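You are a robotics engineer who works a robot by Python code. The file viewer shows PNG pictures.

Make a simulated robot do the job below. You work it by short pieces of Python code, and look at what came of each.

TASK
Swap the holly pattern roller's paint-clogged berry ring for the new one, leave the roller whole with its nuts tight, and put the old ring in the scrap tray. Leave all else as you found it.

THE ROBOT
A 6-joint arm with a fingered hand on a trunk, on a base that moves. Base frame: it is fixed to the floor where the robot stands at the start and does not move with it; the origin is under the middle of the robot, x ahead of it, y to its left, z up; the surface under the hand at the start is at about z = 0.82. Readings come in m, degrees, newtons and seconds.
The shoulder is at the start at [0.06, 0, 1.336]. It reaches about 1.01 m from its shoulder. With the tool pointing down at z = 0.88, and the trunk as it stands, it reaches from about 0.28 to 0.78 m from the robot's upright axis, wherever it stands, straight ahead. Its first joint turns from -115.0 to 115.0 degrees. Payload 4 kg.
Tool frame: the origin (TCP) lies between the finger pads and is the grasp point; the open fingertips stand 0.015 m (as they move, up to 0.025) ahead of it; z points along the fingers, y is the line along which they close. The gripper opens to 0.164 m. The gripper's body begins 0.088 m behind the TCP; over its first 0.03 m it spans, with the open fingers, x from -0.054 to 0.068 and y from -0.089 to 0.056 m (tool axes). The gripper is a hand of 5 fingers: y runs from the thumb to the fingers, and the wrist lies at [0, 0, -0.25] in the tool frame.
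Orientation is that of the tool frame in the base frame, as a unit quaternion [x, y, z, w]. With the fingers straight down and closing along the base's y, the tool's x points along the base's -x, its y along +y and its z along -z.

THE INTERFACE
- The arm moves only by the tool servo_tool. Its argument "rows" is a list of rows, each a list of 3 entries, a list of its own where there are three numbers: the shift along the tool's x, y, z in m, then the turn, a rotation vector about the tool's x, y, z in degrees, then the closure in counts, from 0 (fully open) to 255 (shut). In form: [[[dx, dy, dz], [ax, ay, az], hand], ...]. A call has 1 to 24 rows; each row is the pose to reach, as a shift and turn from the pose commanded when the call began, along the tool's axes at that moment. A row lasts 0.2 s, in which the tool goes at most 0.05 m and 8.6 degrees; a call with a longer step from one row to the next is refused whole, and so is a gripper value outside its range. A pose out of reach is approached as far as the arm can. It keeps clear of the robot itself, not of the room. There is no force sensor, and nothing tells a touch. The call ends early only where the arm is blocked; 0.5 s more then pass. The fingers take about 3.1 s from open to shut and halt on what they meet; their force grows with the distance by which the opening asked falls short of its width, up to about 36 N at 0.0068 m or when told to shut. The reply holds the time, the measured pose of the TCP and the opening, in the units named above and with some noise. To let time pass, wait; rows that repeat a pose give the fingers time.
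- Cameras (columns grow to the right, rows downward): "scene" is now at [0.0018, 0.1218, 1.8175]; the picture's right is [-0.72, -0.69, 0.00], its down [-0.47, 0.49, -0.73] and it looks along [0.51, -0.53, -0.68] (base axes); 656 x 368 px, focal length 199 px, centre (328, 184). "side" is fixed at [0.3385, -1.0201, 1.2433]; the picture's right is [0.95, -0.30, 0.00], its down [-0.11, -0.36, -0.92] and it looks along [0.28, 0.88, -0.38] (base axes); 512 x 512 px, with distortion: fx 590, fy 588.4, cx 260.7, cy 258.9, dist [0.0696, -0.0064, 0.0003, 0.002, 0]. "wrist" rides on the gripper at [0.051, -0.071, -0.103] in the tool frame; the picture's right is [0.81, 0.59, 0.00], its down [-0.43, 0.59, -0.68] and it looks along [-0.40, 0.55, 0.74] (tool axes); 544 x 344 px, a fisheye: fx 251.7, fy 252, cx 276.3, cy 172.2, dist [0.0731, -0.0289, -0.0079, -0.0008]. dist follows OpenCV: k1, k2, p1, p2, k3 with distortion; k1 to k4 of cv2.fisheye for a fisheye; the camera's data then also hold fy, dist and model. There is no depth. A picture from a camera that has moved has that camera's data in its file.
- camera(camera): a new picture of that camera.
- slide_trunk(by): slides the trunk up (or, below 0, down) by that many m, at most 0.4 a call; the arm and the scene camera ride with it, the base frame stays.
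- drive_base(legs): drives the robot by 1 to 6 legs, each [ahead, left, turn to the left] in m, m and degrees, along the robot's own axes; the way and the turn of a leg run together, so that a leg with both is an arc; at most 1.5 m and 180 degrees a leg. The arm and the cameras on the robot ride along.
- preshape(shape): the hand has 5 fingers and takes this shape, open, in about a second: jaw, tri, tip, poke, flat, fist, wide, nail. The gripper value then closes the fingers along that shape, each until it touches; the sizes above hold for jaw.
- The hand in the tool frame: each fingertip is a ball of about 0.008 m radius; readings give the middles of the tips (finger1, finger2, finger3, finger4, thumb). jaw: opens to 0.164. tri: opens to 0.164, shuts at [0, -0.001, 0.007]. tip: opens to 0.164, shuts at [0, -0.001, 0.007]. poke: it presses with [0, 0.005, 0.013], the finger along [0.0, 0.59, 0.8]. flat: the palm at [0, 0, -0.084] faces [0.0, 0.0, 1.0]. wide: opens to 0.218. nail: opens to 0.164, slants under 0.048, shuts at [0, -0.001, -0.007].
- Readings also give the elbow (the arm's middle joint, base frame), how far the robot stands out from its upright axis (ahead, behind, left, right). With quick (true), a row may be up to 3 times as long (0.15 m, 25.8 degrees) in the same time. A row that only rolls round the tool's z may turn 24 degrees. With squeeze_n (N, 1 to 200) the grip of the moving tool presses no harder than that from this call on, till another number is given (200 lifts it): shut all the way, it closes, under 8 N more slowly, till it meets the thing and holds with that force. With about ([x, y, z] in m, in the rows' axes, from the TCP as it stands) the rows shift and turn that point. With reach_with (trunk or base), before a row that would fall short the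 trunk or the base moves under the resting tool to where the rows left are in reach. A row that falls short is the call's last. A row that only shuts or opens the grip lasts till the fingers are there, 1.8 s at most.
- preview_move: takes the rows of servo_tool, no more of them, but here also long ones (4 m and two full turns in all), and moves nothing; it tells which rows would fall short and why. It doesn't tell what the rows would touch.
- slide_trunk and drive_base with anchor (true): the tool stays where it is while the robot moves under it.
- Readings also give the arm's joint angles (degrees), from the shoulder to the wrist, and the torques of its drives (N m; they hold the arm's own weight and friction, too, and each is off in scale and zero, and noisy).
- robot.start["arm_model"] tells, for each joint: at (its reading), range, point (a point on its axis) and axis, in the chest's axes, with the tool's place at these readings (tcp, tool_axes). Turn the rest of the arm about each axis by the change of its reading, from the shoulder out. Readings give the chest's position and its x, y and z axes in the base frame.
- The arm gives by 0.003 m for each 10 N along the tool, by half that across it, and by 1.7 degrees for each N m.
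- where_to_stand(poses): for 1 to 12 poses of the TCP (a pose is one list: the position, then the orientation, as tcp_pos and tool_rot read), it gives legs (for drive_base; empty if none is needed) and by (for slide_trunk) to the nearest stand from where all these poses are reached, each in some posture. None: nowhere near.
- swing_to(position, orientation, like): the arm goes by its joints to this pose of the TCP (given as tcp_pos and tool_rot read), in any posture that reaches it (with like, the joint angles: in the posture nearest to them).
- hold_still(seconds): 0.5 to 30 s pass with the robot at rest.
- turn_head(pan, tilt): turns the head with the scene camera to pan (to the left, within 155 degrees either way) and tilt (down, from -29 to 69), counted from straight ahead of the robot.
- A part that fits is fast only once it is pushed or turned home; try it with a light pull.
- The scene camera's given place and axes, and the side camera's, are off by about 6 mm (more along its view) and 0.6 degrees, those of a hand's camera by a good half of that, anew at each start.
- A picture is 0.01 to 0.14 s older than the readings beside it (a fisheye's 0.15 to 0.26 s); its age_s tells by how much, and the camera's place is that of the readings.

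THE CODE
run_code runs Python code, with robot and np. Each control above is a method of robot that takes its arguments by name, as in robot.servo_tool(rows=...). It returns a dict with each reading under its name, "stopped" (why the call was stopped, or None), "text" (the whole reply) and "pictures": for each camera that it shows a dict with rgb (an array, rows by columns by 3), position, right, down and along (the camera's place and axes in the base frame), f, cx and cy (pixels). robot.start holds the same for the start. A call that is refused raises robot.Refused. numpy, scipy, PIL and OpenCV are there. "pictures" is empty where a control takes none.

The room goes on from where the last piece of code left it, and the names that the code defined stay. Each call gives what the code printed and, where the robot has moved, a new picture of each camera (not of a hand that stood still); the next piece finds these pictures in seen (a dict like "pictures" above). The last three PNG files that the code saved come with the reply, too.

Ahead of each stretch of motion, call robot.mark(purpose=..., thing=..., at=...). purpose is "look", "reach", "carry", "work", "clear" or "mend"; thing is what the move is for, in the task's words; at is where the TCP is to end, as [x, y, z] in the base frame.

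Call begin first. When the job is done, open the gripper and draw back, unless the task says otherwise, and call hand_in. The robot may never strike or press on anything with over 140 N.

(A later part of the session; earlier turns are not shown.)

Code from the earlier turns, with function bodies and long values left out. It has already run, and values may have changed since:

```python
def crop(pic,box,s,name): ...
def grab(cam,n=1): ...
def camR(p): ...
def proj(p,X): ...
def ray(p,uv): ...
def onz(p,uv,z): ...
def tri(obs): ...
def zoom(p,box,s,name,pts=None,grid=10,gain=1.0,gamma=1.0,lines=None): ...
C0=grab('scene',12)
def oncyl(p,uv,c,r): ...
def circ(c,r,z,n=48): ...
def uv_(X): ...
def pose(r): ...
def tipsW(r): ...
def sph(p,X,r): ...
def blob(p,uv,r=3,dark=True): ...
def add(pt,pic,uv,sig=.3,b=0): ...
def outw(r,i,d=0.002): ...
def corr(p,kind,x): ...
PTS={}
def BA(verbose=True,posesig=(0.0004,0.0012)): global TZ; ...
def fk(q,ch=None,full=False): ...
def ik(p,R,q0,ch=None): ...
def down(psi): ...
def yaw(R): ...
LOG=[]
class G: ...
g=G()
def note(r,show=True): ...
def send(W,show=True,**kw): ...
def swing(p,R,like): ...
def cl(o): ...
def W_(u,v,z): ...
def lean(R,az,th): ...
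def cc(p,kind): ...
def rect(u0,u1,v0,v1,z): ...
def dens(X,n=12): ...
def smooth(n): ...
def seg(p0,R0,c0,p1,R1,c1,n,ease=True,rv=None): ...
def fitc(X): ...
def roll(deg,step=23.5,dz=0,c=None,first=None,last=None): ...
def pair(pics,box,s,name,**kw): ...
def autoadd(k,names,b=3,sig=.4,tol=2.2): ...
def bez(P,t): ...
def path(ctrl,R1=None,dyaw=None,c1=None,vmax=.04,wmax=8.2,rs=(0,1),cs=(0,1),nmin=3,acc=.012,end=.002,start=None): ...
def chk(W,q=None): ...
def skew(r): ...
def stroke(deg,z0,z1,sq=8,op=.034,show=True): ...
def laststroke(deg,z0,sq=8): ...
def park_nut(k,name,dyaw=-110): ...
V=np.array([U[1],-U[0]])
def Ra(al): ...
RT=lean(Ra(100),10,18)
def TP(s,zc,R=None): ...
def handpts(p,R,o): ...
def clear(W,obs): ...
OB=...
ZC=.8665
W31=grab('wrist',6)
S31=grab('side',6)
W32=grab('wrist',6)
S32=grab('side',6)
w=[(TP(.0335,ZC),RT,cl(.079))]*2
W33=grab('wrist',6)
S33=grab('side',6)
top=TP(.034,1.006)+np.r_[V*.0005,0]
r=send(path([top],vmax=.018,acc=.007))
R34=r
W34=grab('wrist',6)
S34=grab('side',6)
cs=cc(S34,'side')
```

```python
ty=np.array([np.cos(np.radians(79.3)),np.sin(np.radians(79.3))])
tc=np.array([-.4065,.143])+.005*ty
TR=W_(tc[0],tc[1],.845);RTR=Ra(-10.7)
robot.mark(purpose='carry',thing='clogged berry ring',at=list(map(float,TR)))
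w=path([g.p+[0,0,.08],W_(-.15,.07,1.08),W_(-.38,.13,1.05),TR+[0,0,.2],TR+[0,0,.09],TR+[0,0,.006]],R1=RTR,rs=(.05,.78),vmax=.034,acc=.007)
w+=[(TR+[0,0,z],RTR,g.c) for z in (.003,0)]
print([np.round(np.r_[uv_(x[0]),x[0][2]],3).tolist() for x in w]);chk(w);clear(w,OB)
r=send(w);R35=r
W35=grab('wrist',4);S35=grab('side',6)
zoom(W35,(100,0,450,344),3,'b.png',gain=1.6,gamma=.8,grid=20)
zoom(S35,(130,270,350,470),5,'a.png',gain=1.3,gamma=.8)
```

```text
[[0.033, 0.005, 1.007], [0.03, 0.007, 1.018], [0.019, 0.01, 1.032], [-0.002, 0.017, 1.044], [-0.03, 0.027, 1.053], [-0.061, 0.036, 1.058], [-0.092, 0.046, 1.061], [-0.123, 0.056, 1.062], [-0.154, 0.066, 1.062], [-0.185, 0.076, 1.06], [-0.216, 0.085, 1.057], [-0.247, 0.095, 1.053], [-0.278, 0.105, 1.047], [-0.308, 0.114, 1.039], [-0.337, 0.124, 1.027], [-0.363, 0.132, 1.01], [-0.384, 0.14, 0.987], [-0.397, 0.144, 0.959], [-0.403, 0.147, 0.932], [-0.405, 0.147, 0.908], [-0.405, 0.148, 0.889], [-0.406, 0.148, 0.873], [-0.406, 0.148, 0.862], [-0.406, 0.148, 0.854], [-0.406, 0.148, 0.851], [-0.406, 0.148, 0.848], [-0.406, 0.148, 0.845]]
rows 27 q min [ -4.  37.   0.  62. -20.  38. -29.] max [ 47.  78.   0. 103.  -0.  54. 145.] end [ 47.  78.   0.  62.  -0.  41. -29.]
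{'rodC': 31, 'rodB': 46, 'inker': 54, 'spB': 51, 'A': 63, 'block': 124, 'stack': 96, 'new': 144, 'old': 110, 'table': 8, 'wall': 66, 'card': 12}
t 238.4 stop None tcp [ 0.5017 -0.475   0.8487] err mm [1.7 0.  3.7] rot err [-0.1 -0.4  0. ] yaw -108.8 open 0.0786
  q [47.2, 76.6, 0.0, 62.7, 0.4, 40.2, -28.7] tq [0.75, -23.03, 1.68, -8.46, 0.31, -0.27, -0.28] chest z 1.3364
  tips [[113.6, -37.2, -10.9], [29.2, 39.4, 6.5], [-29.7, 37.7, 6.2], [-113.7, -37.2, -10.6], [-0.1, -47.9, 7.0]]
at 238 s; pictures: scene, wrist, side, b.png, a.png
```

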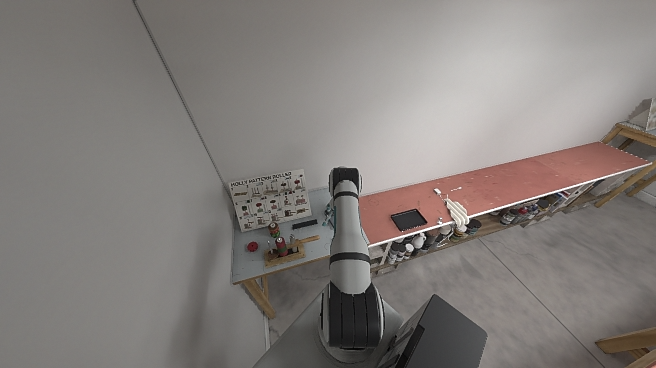

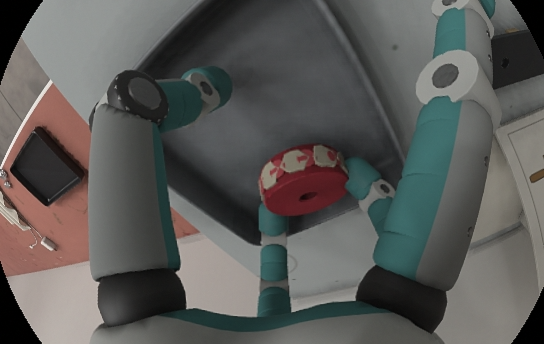

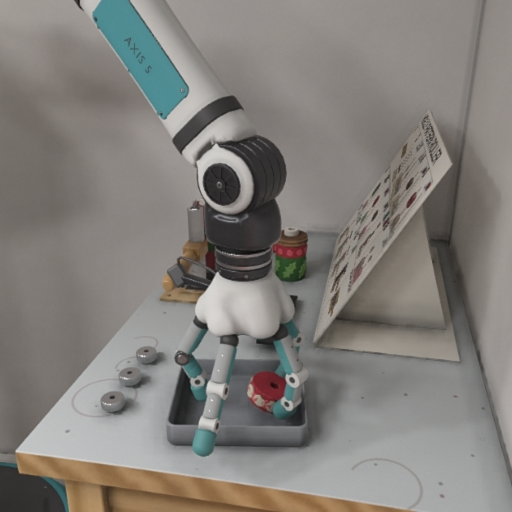

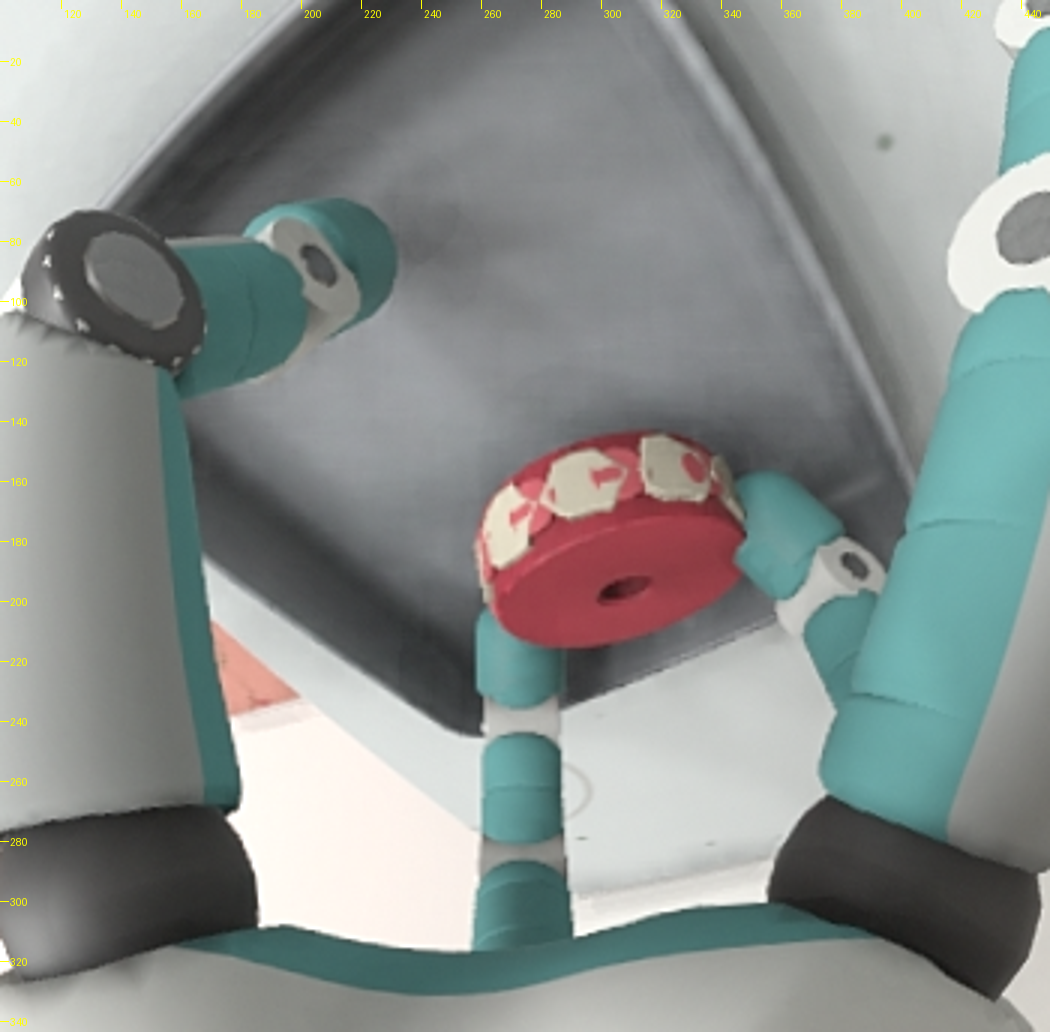

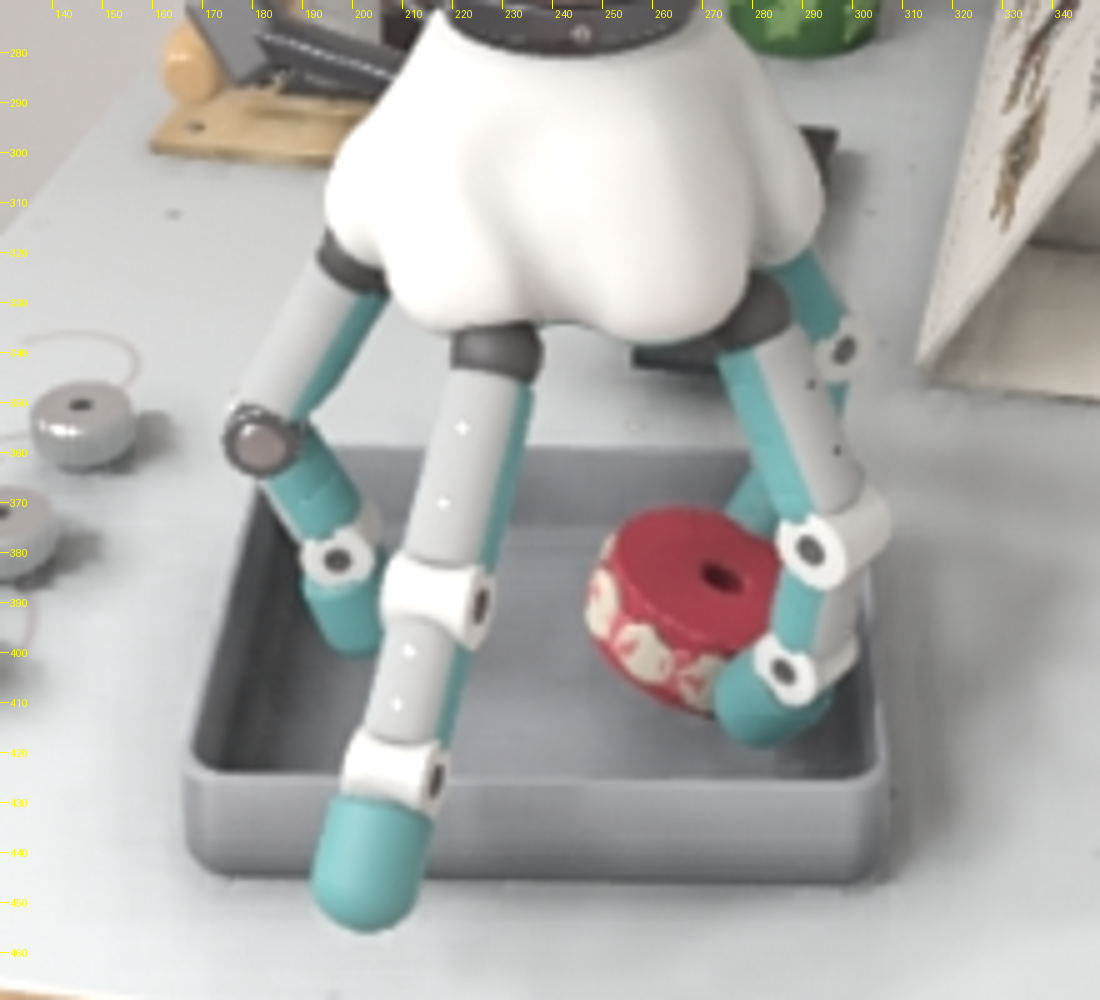

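```python
robot.mark(purpose='clear',thing='clogged berry ring',at=list(map(float,g.p+[0,0,.05])))
p=g.p+[0,0,.002]
r=send([(p,g.R,g.c),(p,g.R,cl(.100))],show=False)
NR=PTS['ring'][:2].copy();print(uv_(NR),PTS['ring'])
PN=np.r_[NR,.839];RN=Ra(-68)
robot.mark(purpose='reach',thing='new berry ring',at=list(map(float,PN)))
w=path([g.p+[0,0,.14],W_(-.4,.13,1.08),W_(-.12,.1,1.04),PN+[0,0,.25],PN+[0,0,.16],PN+[0,0,.045]],R1=RN,rs=(.2,.75),c1=cl(.068),cs=(.2,.7),vmax=.042)
OB['old']=(0,0,.027,.853)
print([np.round(np.r_[uv_(x[0]),x[0][2]],3).tolist() for x in w]);chk(w);clear(w,OB);clear([(PN,RN,cl(.068))],OB)
r=send(w);R36=r
W36=grab('wrist',6);S36=grab('side',6)
cw=cc(W36,'wrist')
zoom(W36,(140,20,420,260),4,'b.png',gain=1.6,gamma=.8,grid=20,lines=[proj(cw,circ(NR,rr,z)) for rr,z in ((.0255,.8395),(.0055,.8395),(.0255,.8195))])
zoom(S36,(130,130,360,470),3.5,'a.png',gain=1.3,gamma=.8,grid=20)
```

```text
[0.1047 0.0865] [ 0.6979 -0.0007  0.8393]
[[-0.406, 0.148, 0.856], [-0.405, 0.148, 0.876], [-0.403, 0.146, 0.908], [-0.393, 0.143, 0.947], [-0.37, 0.138, 0.981], [-0.337, 0.132, 1.006], [-0.3, 0.127, 1.022], [-0.26, 0.121, 1.033], [-0.22, 0.116, 1.04], [-0.179, 0.112, 1.045], [-0.137, 0.107, 1.047], [-0.096, 0.103, 1.046], [-0.055, 0.099, 1.044], [-0.014, 0.096, 1.038], [0.026, 0.092, 1.027], [0.063, 0.09, 1.009], [0.089, 0.088, 0.98], [0.101, 0.087, 0.948], [0.104, 0.087, 0.922], [0.105, 0.087, 0.902], [0.105, 0.087, 0.89], [0.105, 0.087, 0.884]]
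rows 22 q min [ -0.  44.   0.  63.  -0.  40. -45.] max [ 47.  76.   0.  92.   0.  45. -25.] end [ -0.  71.   0.  69.   0.  40. -38.]
{'rodC': 38, 'rodB': 65, 'inker': 78, 'spB': 78, 'A': 63, 'block': 126, 'stack': 24, 'new': 29, 'old': 63, 'table': 18, 'wall': 36, 'card': 9}
{'rodC': 37, 'rodB': 89, 'inker': 71, 'spB': 82, 'A': 141, 'block': 140, 'stack': 24, 'new': 4, 'old': 49, 'table': 2, 'wall': 36, 'card': 29}
t 245.5 stop None tcp [ 0.6979 -0.0009  0.8836] err mm [-0.  -0.2 -0.4] rot err [ 0.1 -0.   0.1] yaw -51.4 open 0.0776
  q [0.2, 70.1, 0.0, 69.8, 0.1, 39.9, -38.7] tq [0.88, -26.65, 1.85, -9.58, 0.33, -0.04, -0.34] chest z 1.3371
  tips [[88.7, -28.7, 4.8], [31.0, 34.5, 5.9], [-29.3, 33.7, 5.6], [-89.0, -29.7, 5.1], [-0.1, -43.4, 4.5]]
at 246 s; pictures: scene, wrist, side, b.png, a.png
```

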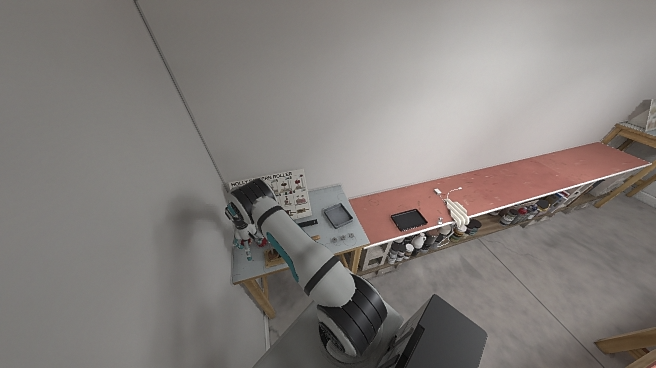

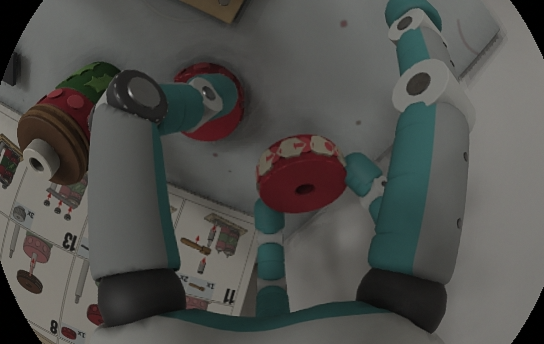

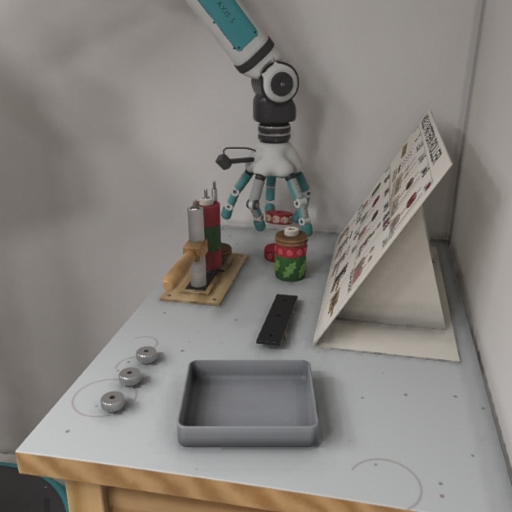

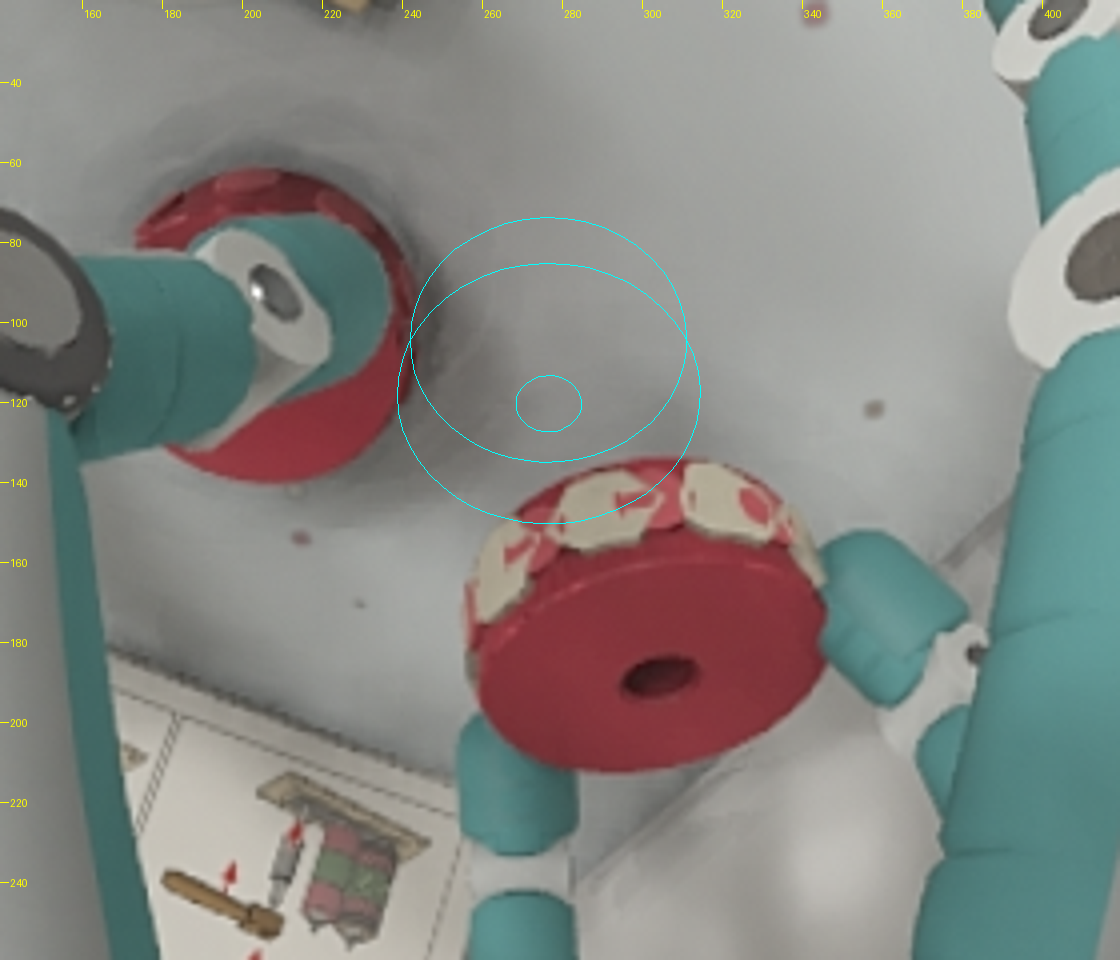

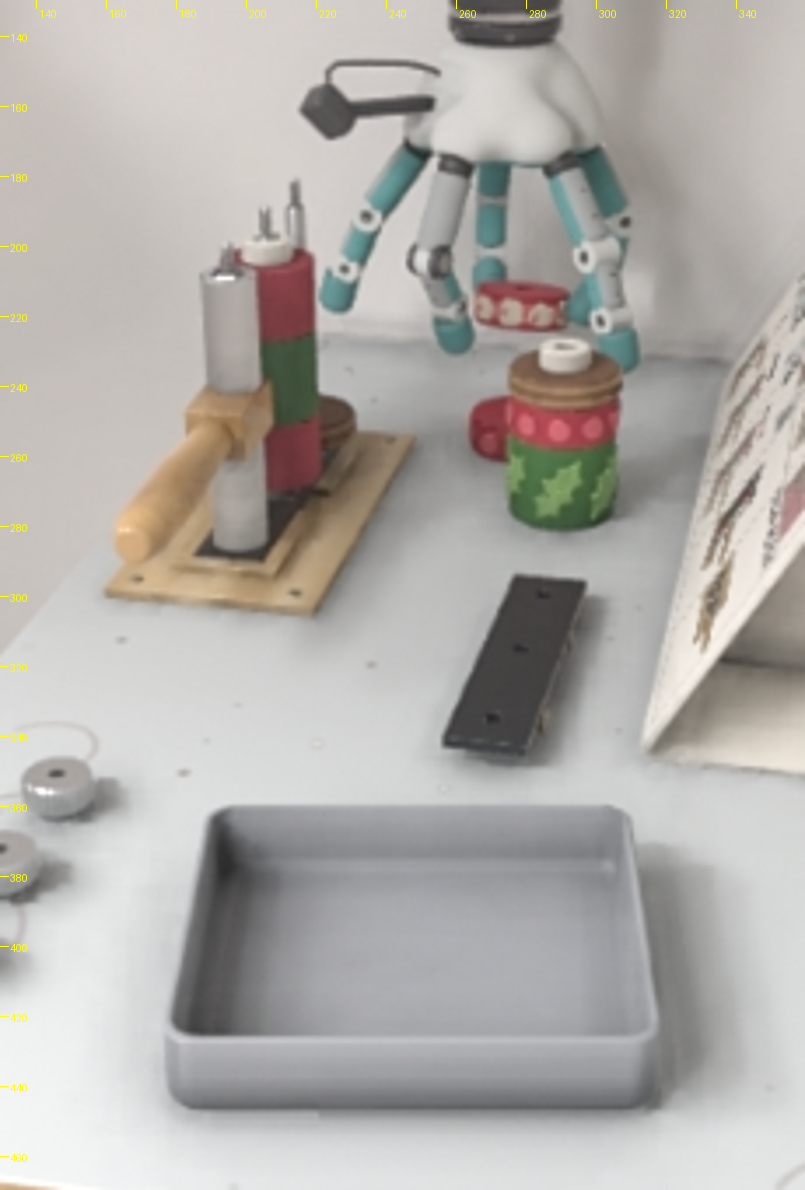

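```python
for nm,rr in (('R34',R34),('R35',R35),('R36',R36)): print(nm,list(rr['pictures'].keys()))
C36=grab('scene',8)
ps=[C0]+[rr['pictures']['scene'] for rr in (R35,) if 'scene' in rr['pictures']]+[C36]
pair(ps,(228,205,290,280),8,'a.png',gain=1.3)
pair([S34,S35,S36],(245,205,320,290),6,'b.png',gain=1.3)
zoom(W36,(0,0,544,344),2.6,'c.png',gain=1.6,gamma=.8,grid=20,pts=proj(cw,list(PTS.values())))
print([uv_(onz(cw,px,.8395)) for px in ((207,140),(207,72),(240,105))])
for l in LOG[-4:]: print(l['time_s'],l['tcp_pos'],l['opening'],l['fingertips'],l['stopped'])
```

```text
R34 []
R35 []
R36 []
[array([0.0701, 0.1263]), array([0.05  , 0.0787]), array([0.0782, 0.0888])]
237.4 [0.5005, -0.4738, 0.8543] 0.0789 [[0.1136, -0.0372, -0.0109], [0.0292, 0.0394, 0.0065], [-0.0289, 0.0394, 0.0067], [-0.1137, -0.0372, -0.0106], [-0.0001, -0.0479, 0.007]] None
238.4 [0.5017, -0.475, 0.8487] 0.0786 [[0.1136, -0.0372, -0.0109], [0.0292, 0.0394, 0.0065], [-0.0297, 0.0377, 0.0062], [-0.1137, -0.0372, -0.0106], [-0.0001, -0.0479, 0.007]] None
239.9 [0.5015, -0.4749, 0.848] 0.101 [[0.1136, -0.0372, -0.0109], [0.0286, 0.0518, 0.0056], [-0.0291, 0.0541, 0.0057], [-0.1137, -0.0372, -0.0106], [0.0, -0.0584, 0.0068]] None
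245.5 [0.6979, -0.0009, 0.8836] 0.0776 [[0.0887, -0.0287, 0.0048], [0.031, 0.0345, 0.0059], [-0.0293, 0.0337, 0.0056], [-0.089, -0.0297, 0.0051], [-0.0001, -0.0434, 0.0045]] None
at 248 s; pictures: a.png, b.png, c.png
```

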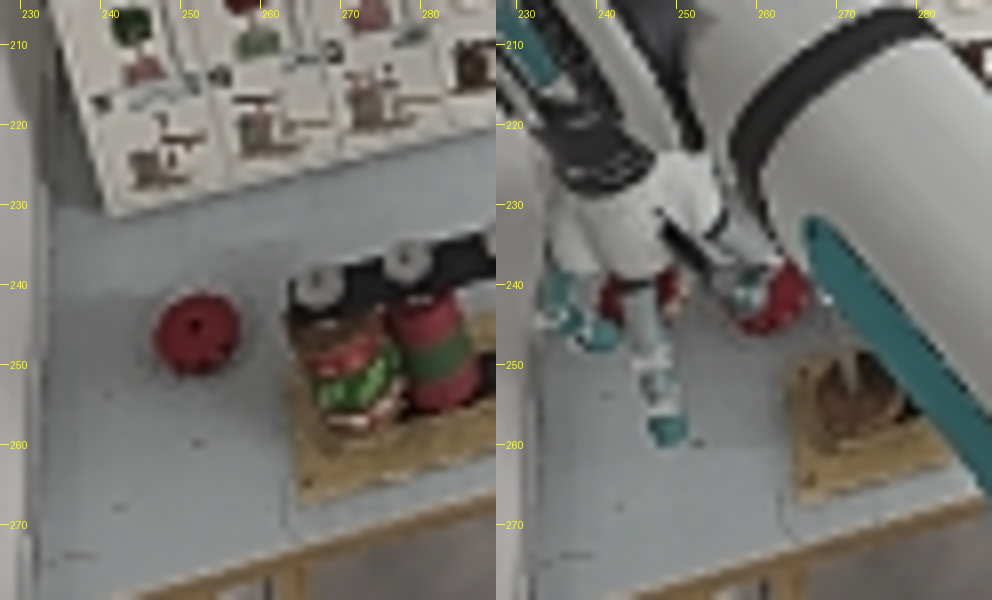

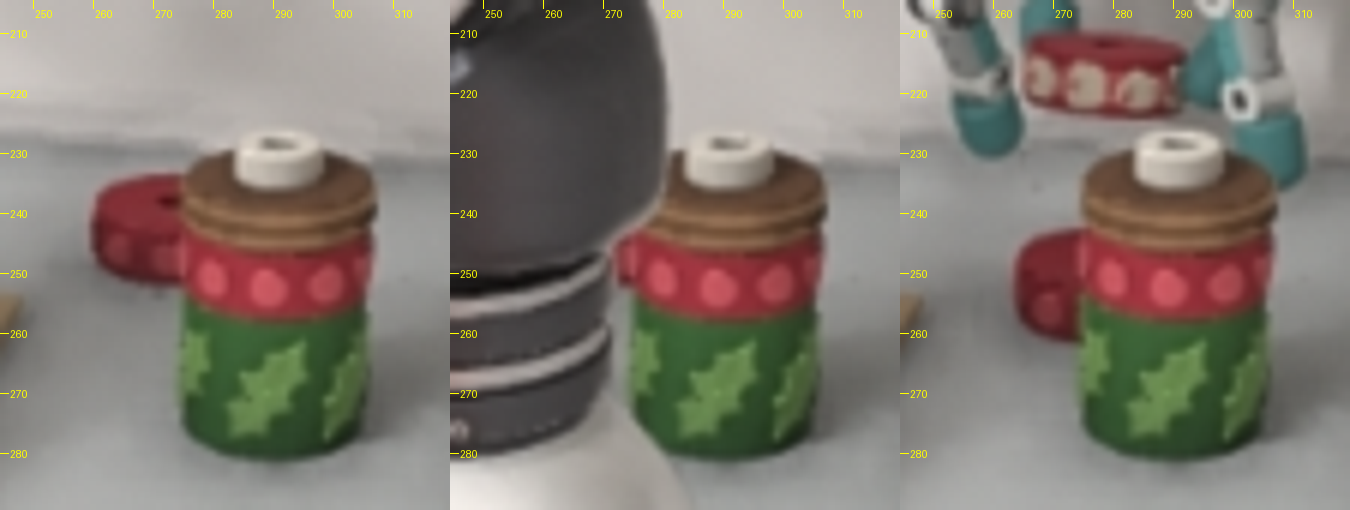

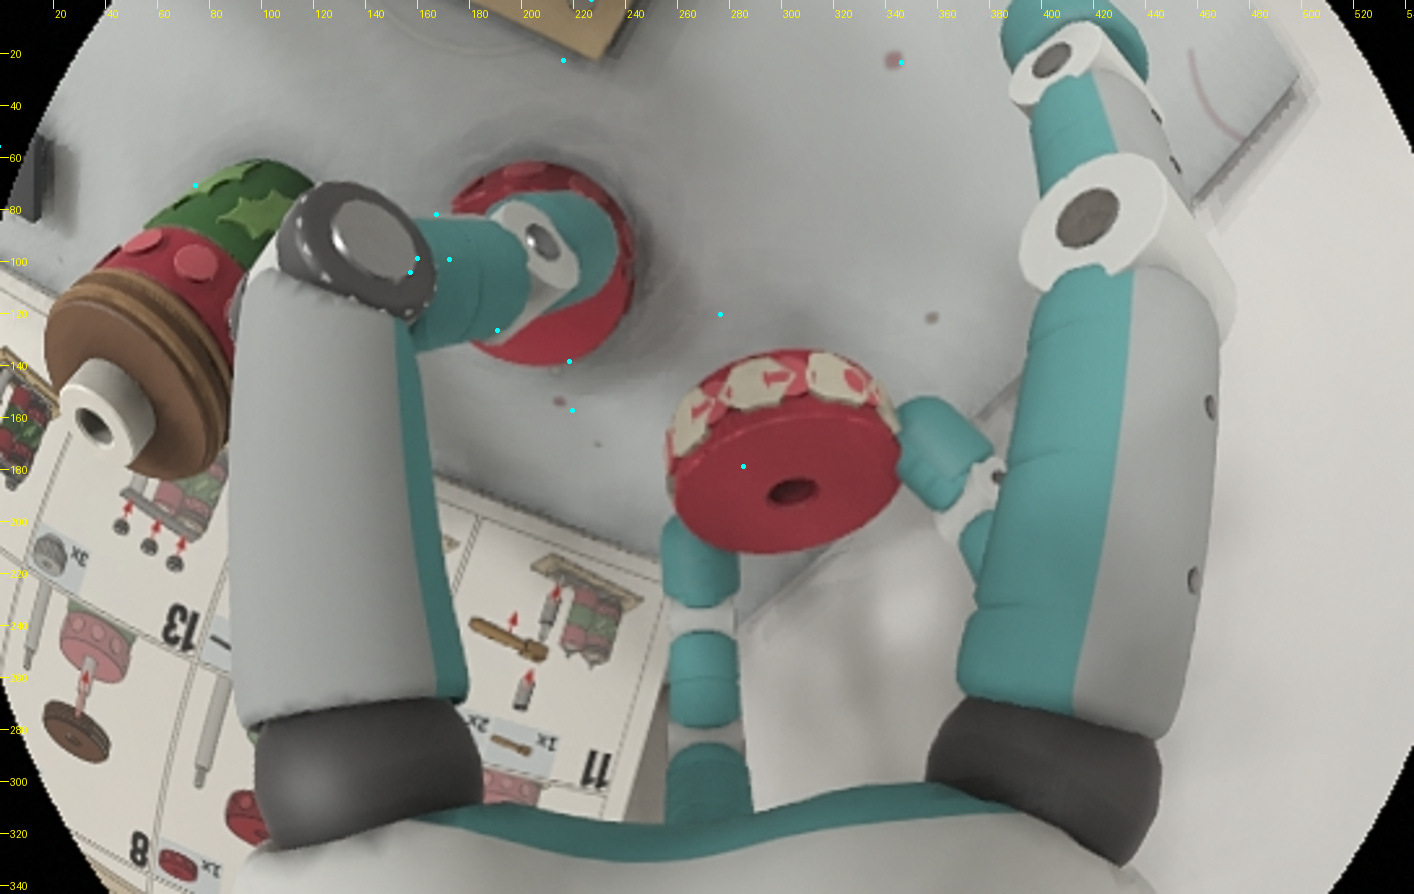

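```python
S36b=grab('side',6);print('still?',np.abs(S36b['avg']-S36['avg'])[235:270,255:280].mean())
cs=cc(S36b,'side');cor=[uv_(onz(cs,px,.8455)) for px in ((190.5,360),(310.5,361),(318,426),(177,424.5))];print(cor)
tc=np.mean(cor,0);ty=(cor[1]-cor[0]+cor[2]-cor[3]);ty/=np.linalg.norm(ty);tx=np.array([ty[1],-ty[0]]);print(tc,np.degrees(np.arctan2(ty[1],ty[0])),tx)
wall=(cor[2]+cor[3])/2
tp=wall+.015*tx;TR=W_(tp[0],tp[1],.849);RTR=Ra(np.degrees(np.arctan2(tx[1],tx[0]))-90)
robot.mark(purpose='mend',thing='clogged berry ring',at=list(map(float,TR)))
w=path([g.p+[0,0,.13],g.p+[0,0,.24],W_(-.12,.11,1.04),W_(-.42,.15,1.04),TR+[0,0,.2],TR+[0,0,.09],TR+[0,0,.005]],R1=RTR,rs=(.2,.8),vmax=.04,acc=.009)
w+=[(TR+[0,0,z],RTR,g.c) for z in (.002,0)]
OB['new']=(.052,.104,.027,.84);OB['nutC']=(-.435,-.008,.013,.836)
print([np.round(np.r_[uv_(x[0]),x[0][2]],3).tolist() for x in w]);chk(w);clear(w,OB)
r=send(w);R37=r
W37=grab('wrist',4);S37=grab('side',6)
zoom(W37,(60,0,480,344),3,'b.png',gain=1.6,gamma=.8,grid=20)
zoom(S37,(100,230,400,500),4,'a.png',gain=1.3,gamma=.8,grid=20)
```

```text
still? 0.3793016
[array([-0.3591,  0.0688]), array([-0.331 ,  0.2152]), array([-0.453 ,  0.2386]), array([-0.4807,  0.094 ])]
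[-0.4059  0.1541] 79.15446767491986 [ 0.9821 -0.1882]
[[0.105, 0.087, 0.891], [0.105, 0.087, 0.906], [0.104, 0.087, 0.93], [0.099, 0.087, 0.961], [0.085, 0.089, 0.997], [0.057, 0.092, 1.023], [0.022, 0.096, 1.039], [-0.015, 0.1, 1.048], [-0.053, 0.105, 1.052], [-0.092, 0.11, 1.053], [-0.13, 0.115, 1.052], [-0.169, 0.12, 1.051], [-0.207, 0.125, 1.048], [-0.245, 0.13, 1.043], [-0.283, 0.136, 1.038], [-0.321, 0.141, 1.031], [-0.358, 0.147, 1.021], [-0.393, 0.152, 1.006], [-0.424, 0.158, 0.984], [-0.442, 0.161, 0.954], [-0.449, 0.163, 0.926], [-0.451, 0.163, 0.901], [-0.452, 0.163, 0.882], [-0.452, 0.163, 0.867], [-0.452, 0.163, 0.858], [-0.452, 0.163, 0.854], [-0.452, 0.163, 0.851], [-0.452, 0.163, 0.849]]
rows 28 q min [   0.   45.    0.   50.   -0.   40. -122.] max [ 51.  83.   0.  91.   0.  49. -39.] end [  51.   83.    0.   50.   -0.   47. -122.]
{'rodC': 40, 'rodB': 71, 'inker': 81, 'spB': 84, 'A': 71, 'block': 138, 'stack': 24, 'new': 34, 'old': 65, 'nutC': 79, 'table': 12, 'wall': 36, 'card': -56}
t 257.1 stop None tcp [ 0.4903 -0.524   0.8489] err mm [-0.3 -0.8 -0.1] rot err [ 0.2 -0.2  0. ] yaw -18.6 open 0.0775
  q [50.7, 81.5, 0.0, 51.9, 0.3, 46.6, -122.3] tq [0.94, -27.72, 1.19, -9.57, 0.17, 0.03, -0.31] chest z 1.3365
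  tips [[88.7, -28.7, 4.8], [31.0, 34.5, 5.9], [-29.3, 33.7, 5.6], [-89.0, -29.7, 5.1], [-0.1, -43.4, 4.5]]
at 257 s; pictures: scene, wrist, side, b.png, a.png
```

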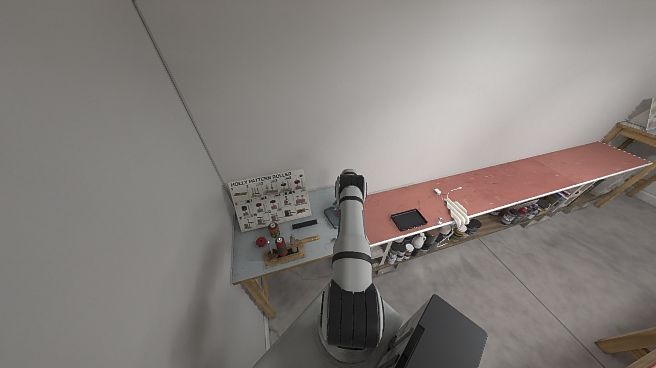

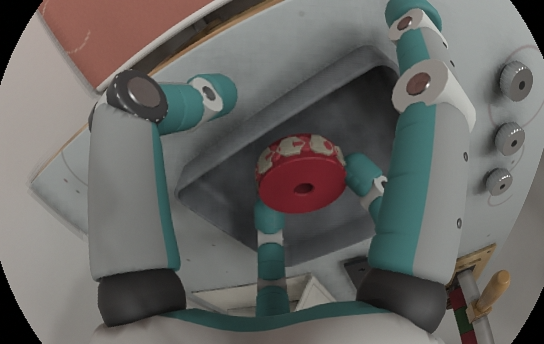

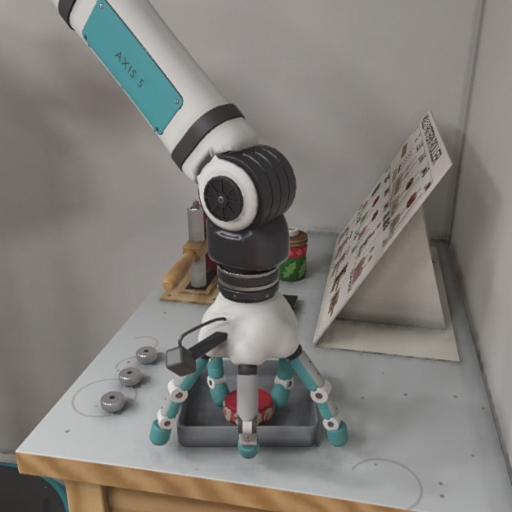

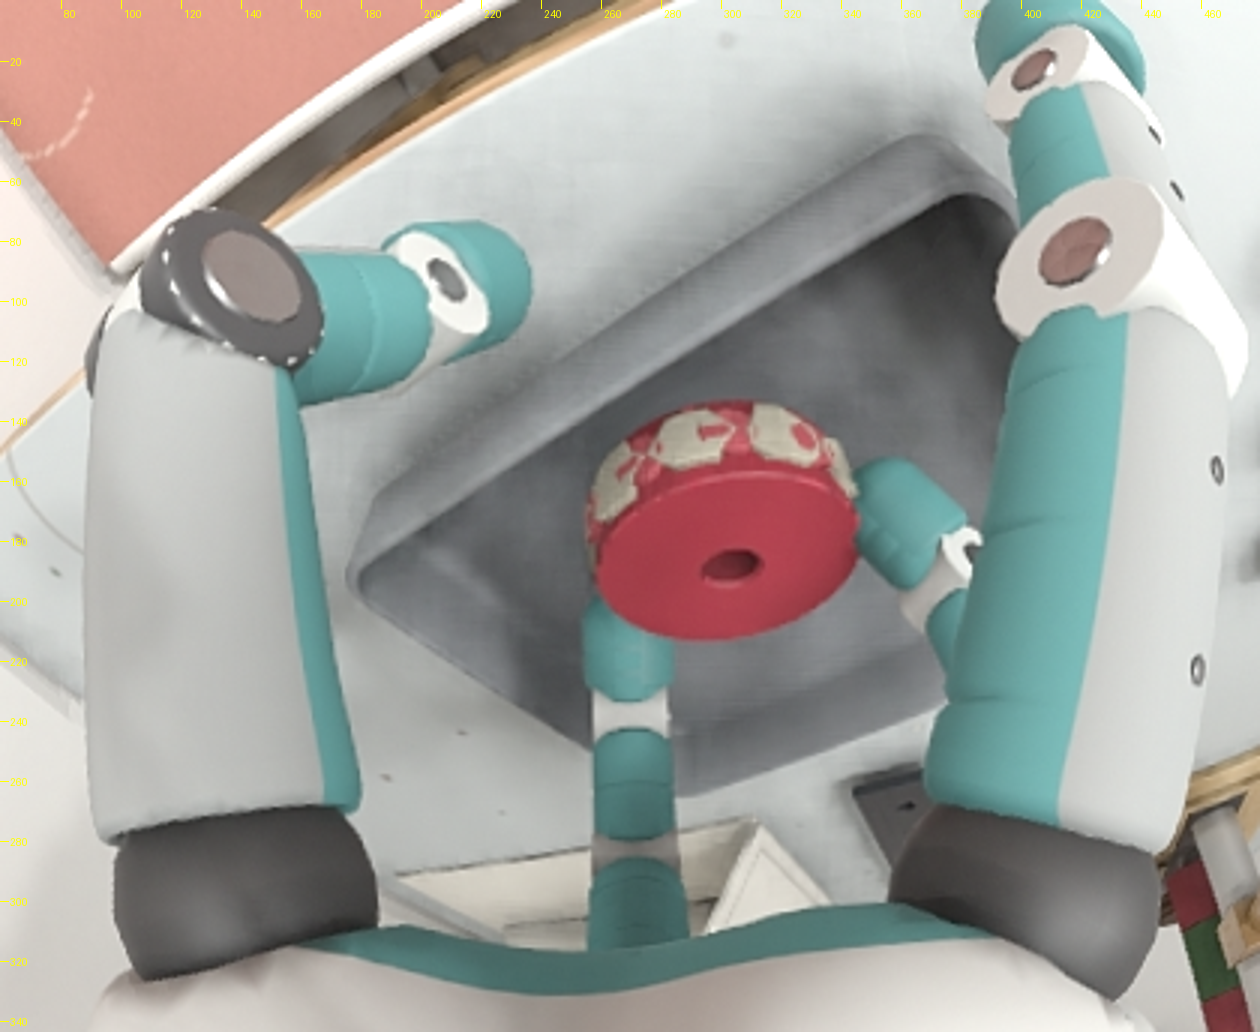

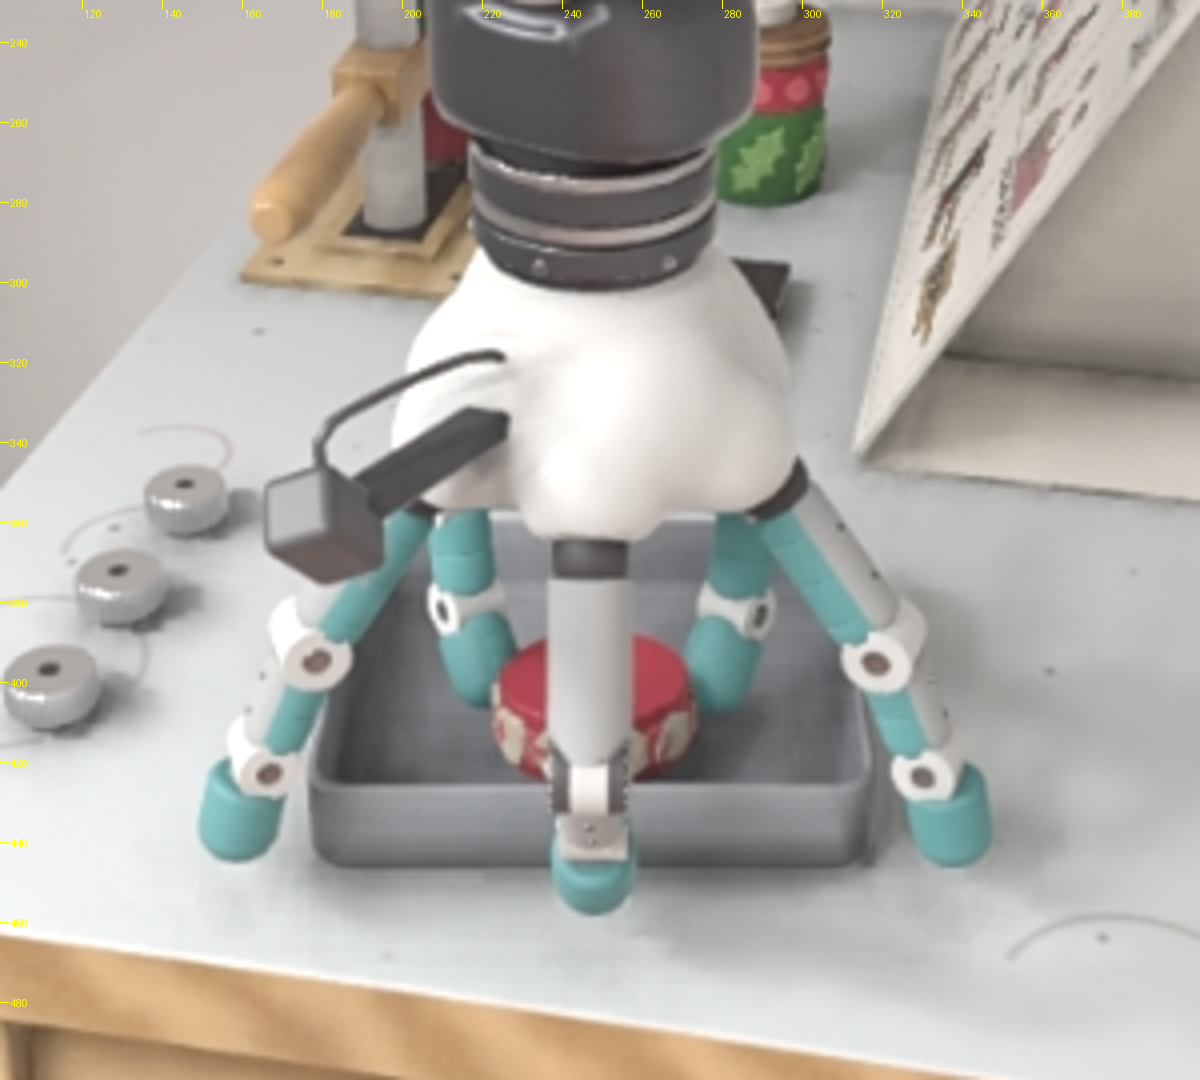

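```python
robot.mark(purpose='clear',thing='clogged berry ring',at=list(map(float,g.p+g.R.apply([0,-.02,.0035]))))
p=g.p-[0,0,.0035];ey=g.R.apply([0,1,0])
w=[(p,g.R,g.c)]+[(p-ey*.02*a,g.R,cl(.068+.067*a)) for a in np.arange(1,8)/7]
w+=[w[-1]]
r=send(w);R38=r
W38=grab('wrist',4);S38=grab('side',6)
zoom(W38,(60,0,480,344),3,'b.png',gain=1.6,gamma=.8,grid=20)
zoom(S38,(100,230,400,500),4,'a.png',gain=1.3,gamma=.8,grid=20)
```

```text
t 259.6 stop None tcp [ 0.4853 -0.5423  0.8462] err mm [ 1.1 -0.2  0.7] rot err [ 0.2 -0.2  0. ] yaw -18.6 open 0.1274
  q [52.0, 84.5, 0.0, 46.1, 0.3, 49.3, -123.6] tq [0.37, -27.41, 1.66, -10.19, 0.18, -0.08, -0.32] chest z 1.3365
  tips [[111.1, -36.3, -10.3], [44.3, 60.0, 7.1], [-43.5, 60.5, 6.7], [-111.6, -35.5, -10.5], [0.1, -74.2, 6.8]]
at 260 s; pictures: scene, wrist, side, b.png, a.png
```

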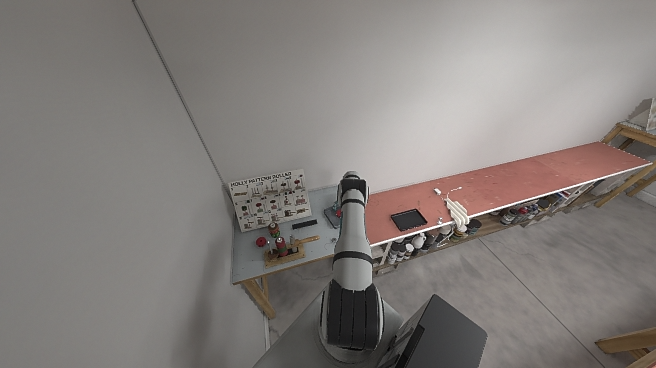

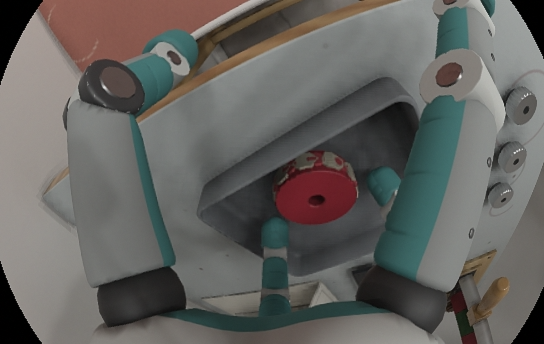

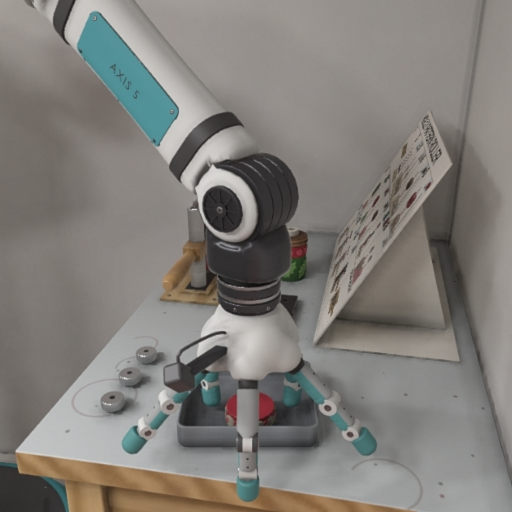

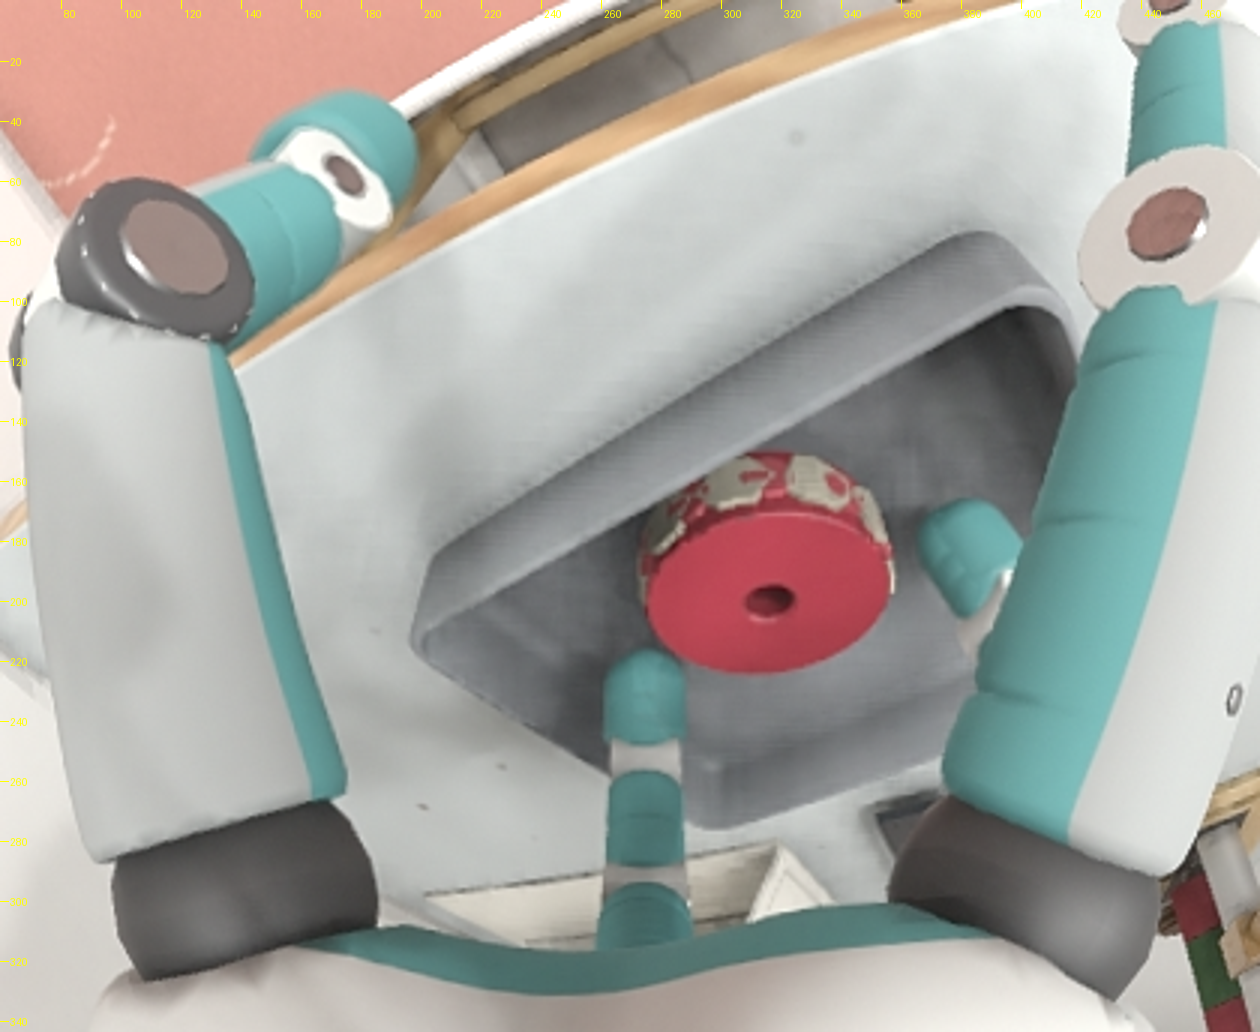

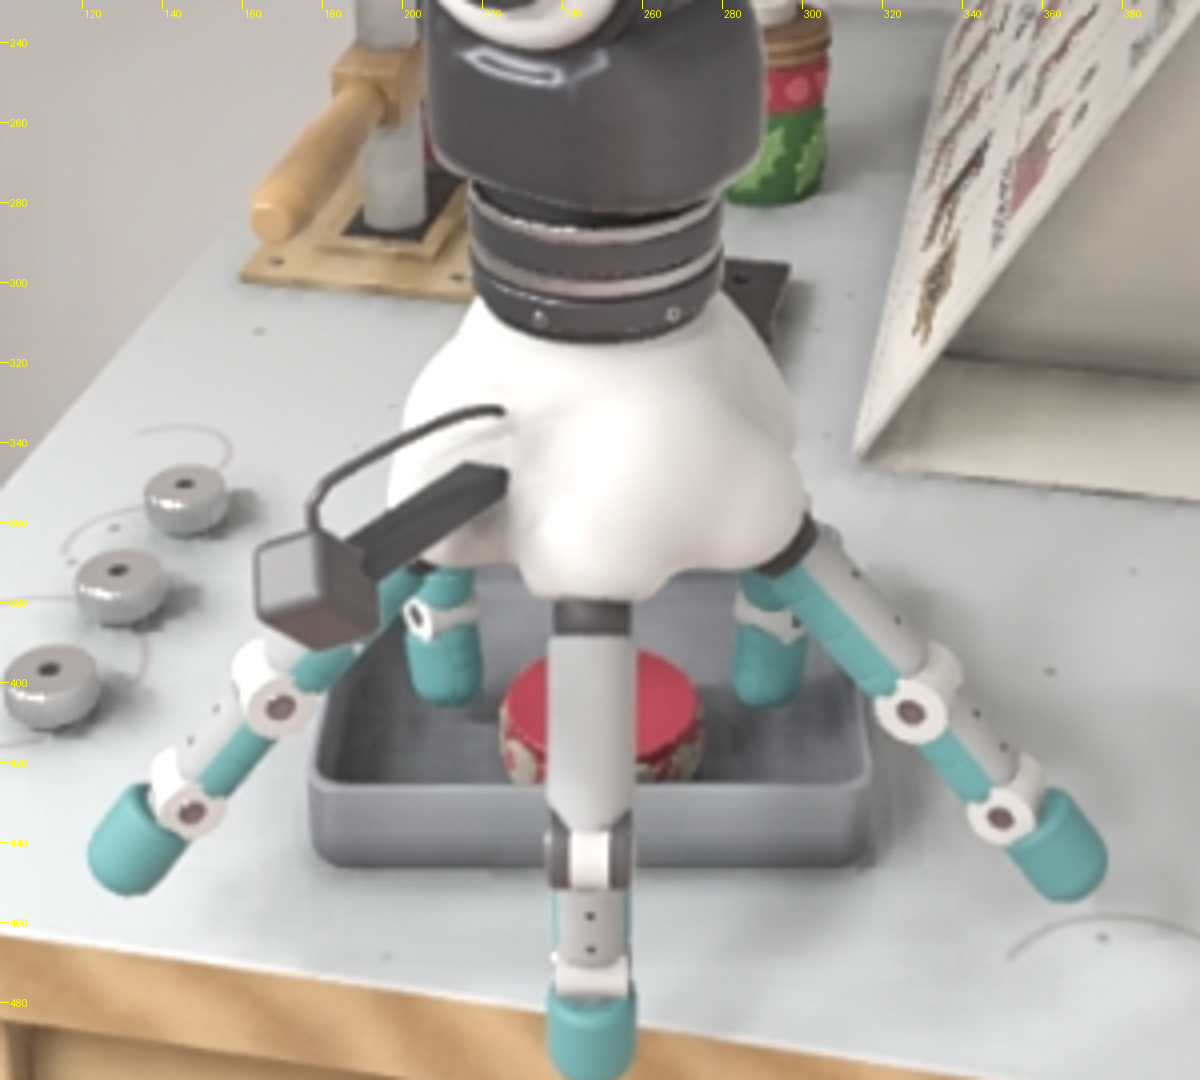

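```python
import inspect
print(g.p,g.R.as_quat(),g.c)
print(OB)
print(g.r['text'])
```

```text
[ 0.4842 -0.5421  0.8455] [0.1622 0.9868 0.     0.    ] 45.09146341463413
{'rodC': (0, 0, 0.005, 0.977), 'rodB': (-0.052, 0, 0.005, 0.977), 'inker': (-0.052, 0, 0.0225, 0.953), 'spB': (-0.052, 0, 0.012, 0.963), 'A': (-0.112, 0, 0.013, 0.977), 'block': (-0.12, 0, 0.025, 0.91), 'stack': (-0.02, 0.14, 0.027, 0.905), 'new': (0.052, 0.104, 0.027, 0.84), 'old': (0, 0, 0.027, 0.853), 'nutC': (-0.435, -0.008, 0.013, 0.836)}
time_s: 259.6
tcp_pos: [0.4853, -0.5423, 0.8462]
tool_rot: [0.162, 0.987, 0.002, 0.001]
opening: 0.1274
shape: tri
fingertips: [[0.1111, -0.0363, -0.0103], [0.0443, 0.06, 0.0071], [-0.0435, 0.0605, 0.0067], [-0.1116, -0.0355, -0.0105], [0.0001, -0.0742, 0.0068]]
joint angles: [52.0, 84.5, 0.0, 46.1, 0.3, 49.3, -123.6]
joint torques: [0.37, -27.41, 1.66, -10.19, 0.18, -0.08, -0.32]
elbow: [0.2771, -0.2801, 1.3322]
joints allow a turn about the tool's z of: [290.0, -50.0]
trunk travel left (down, up): [-0.864, 0.126]
robot x, y, heading: [-0.0026, -0.0006, -0.2]
stands out: [0.593, 0.343, 0.308, 0.632]
chest position: [0.0025, -0.0015, 1.3365]
chest axes: [[1.0, 0.0, -0.0014], [0.0, 1.0, 0.0014], [0.0014, -0.0014, 1.0]]
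head pan, tilt: [-46.1, 42.9]
at 260 s; pictures: none, as the robot has not moved
```

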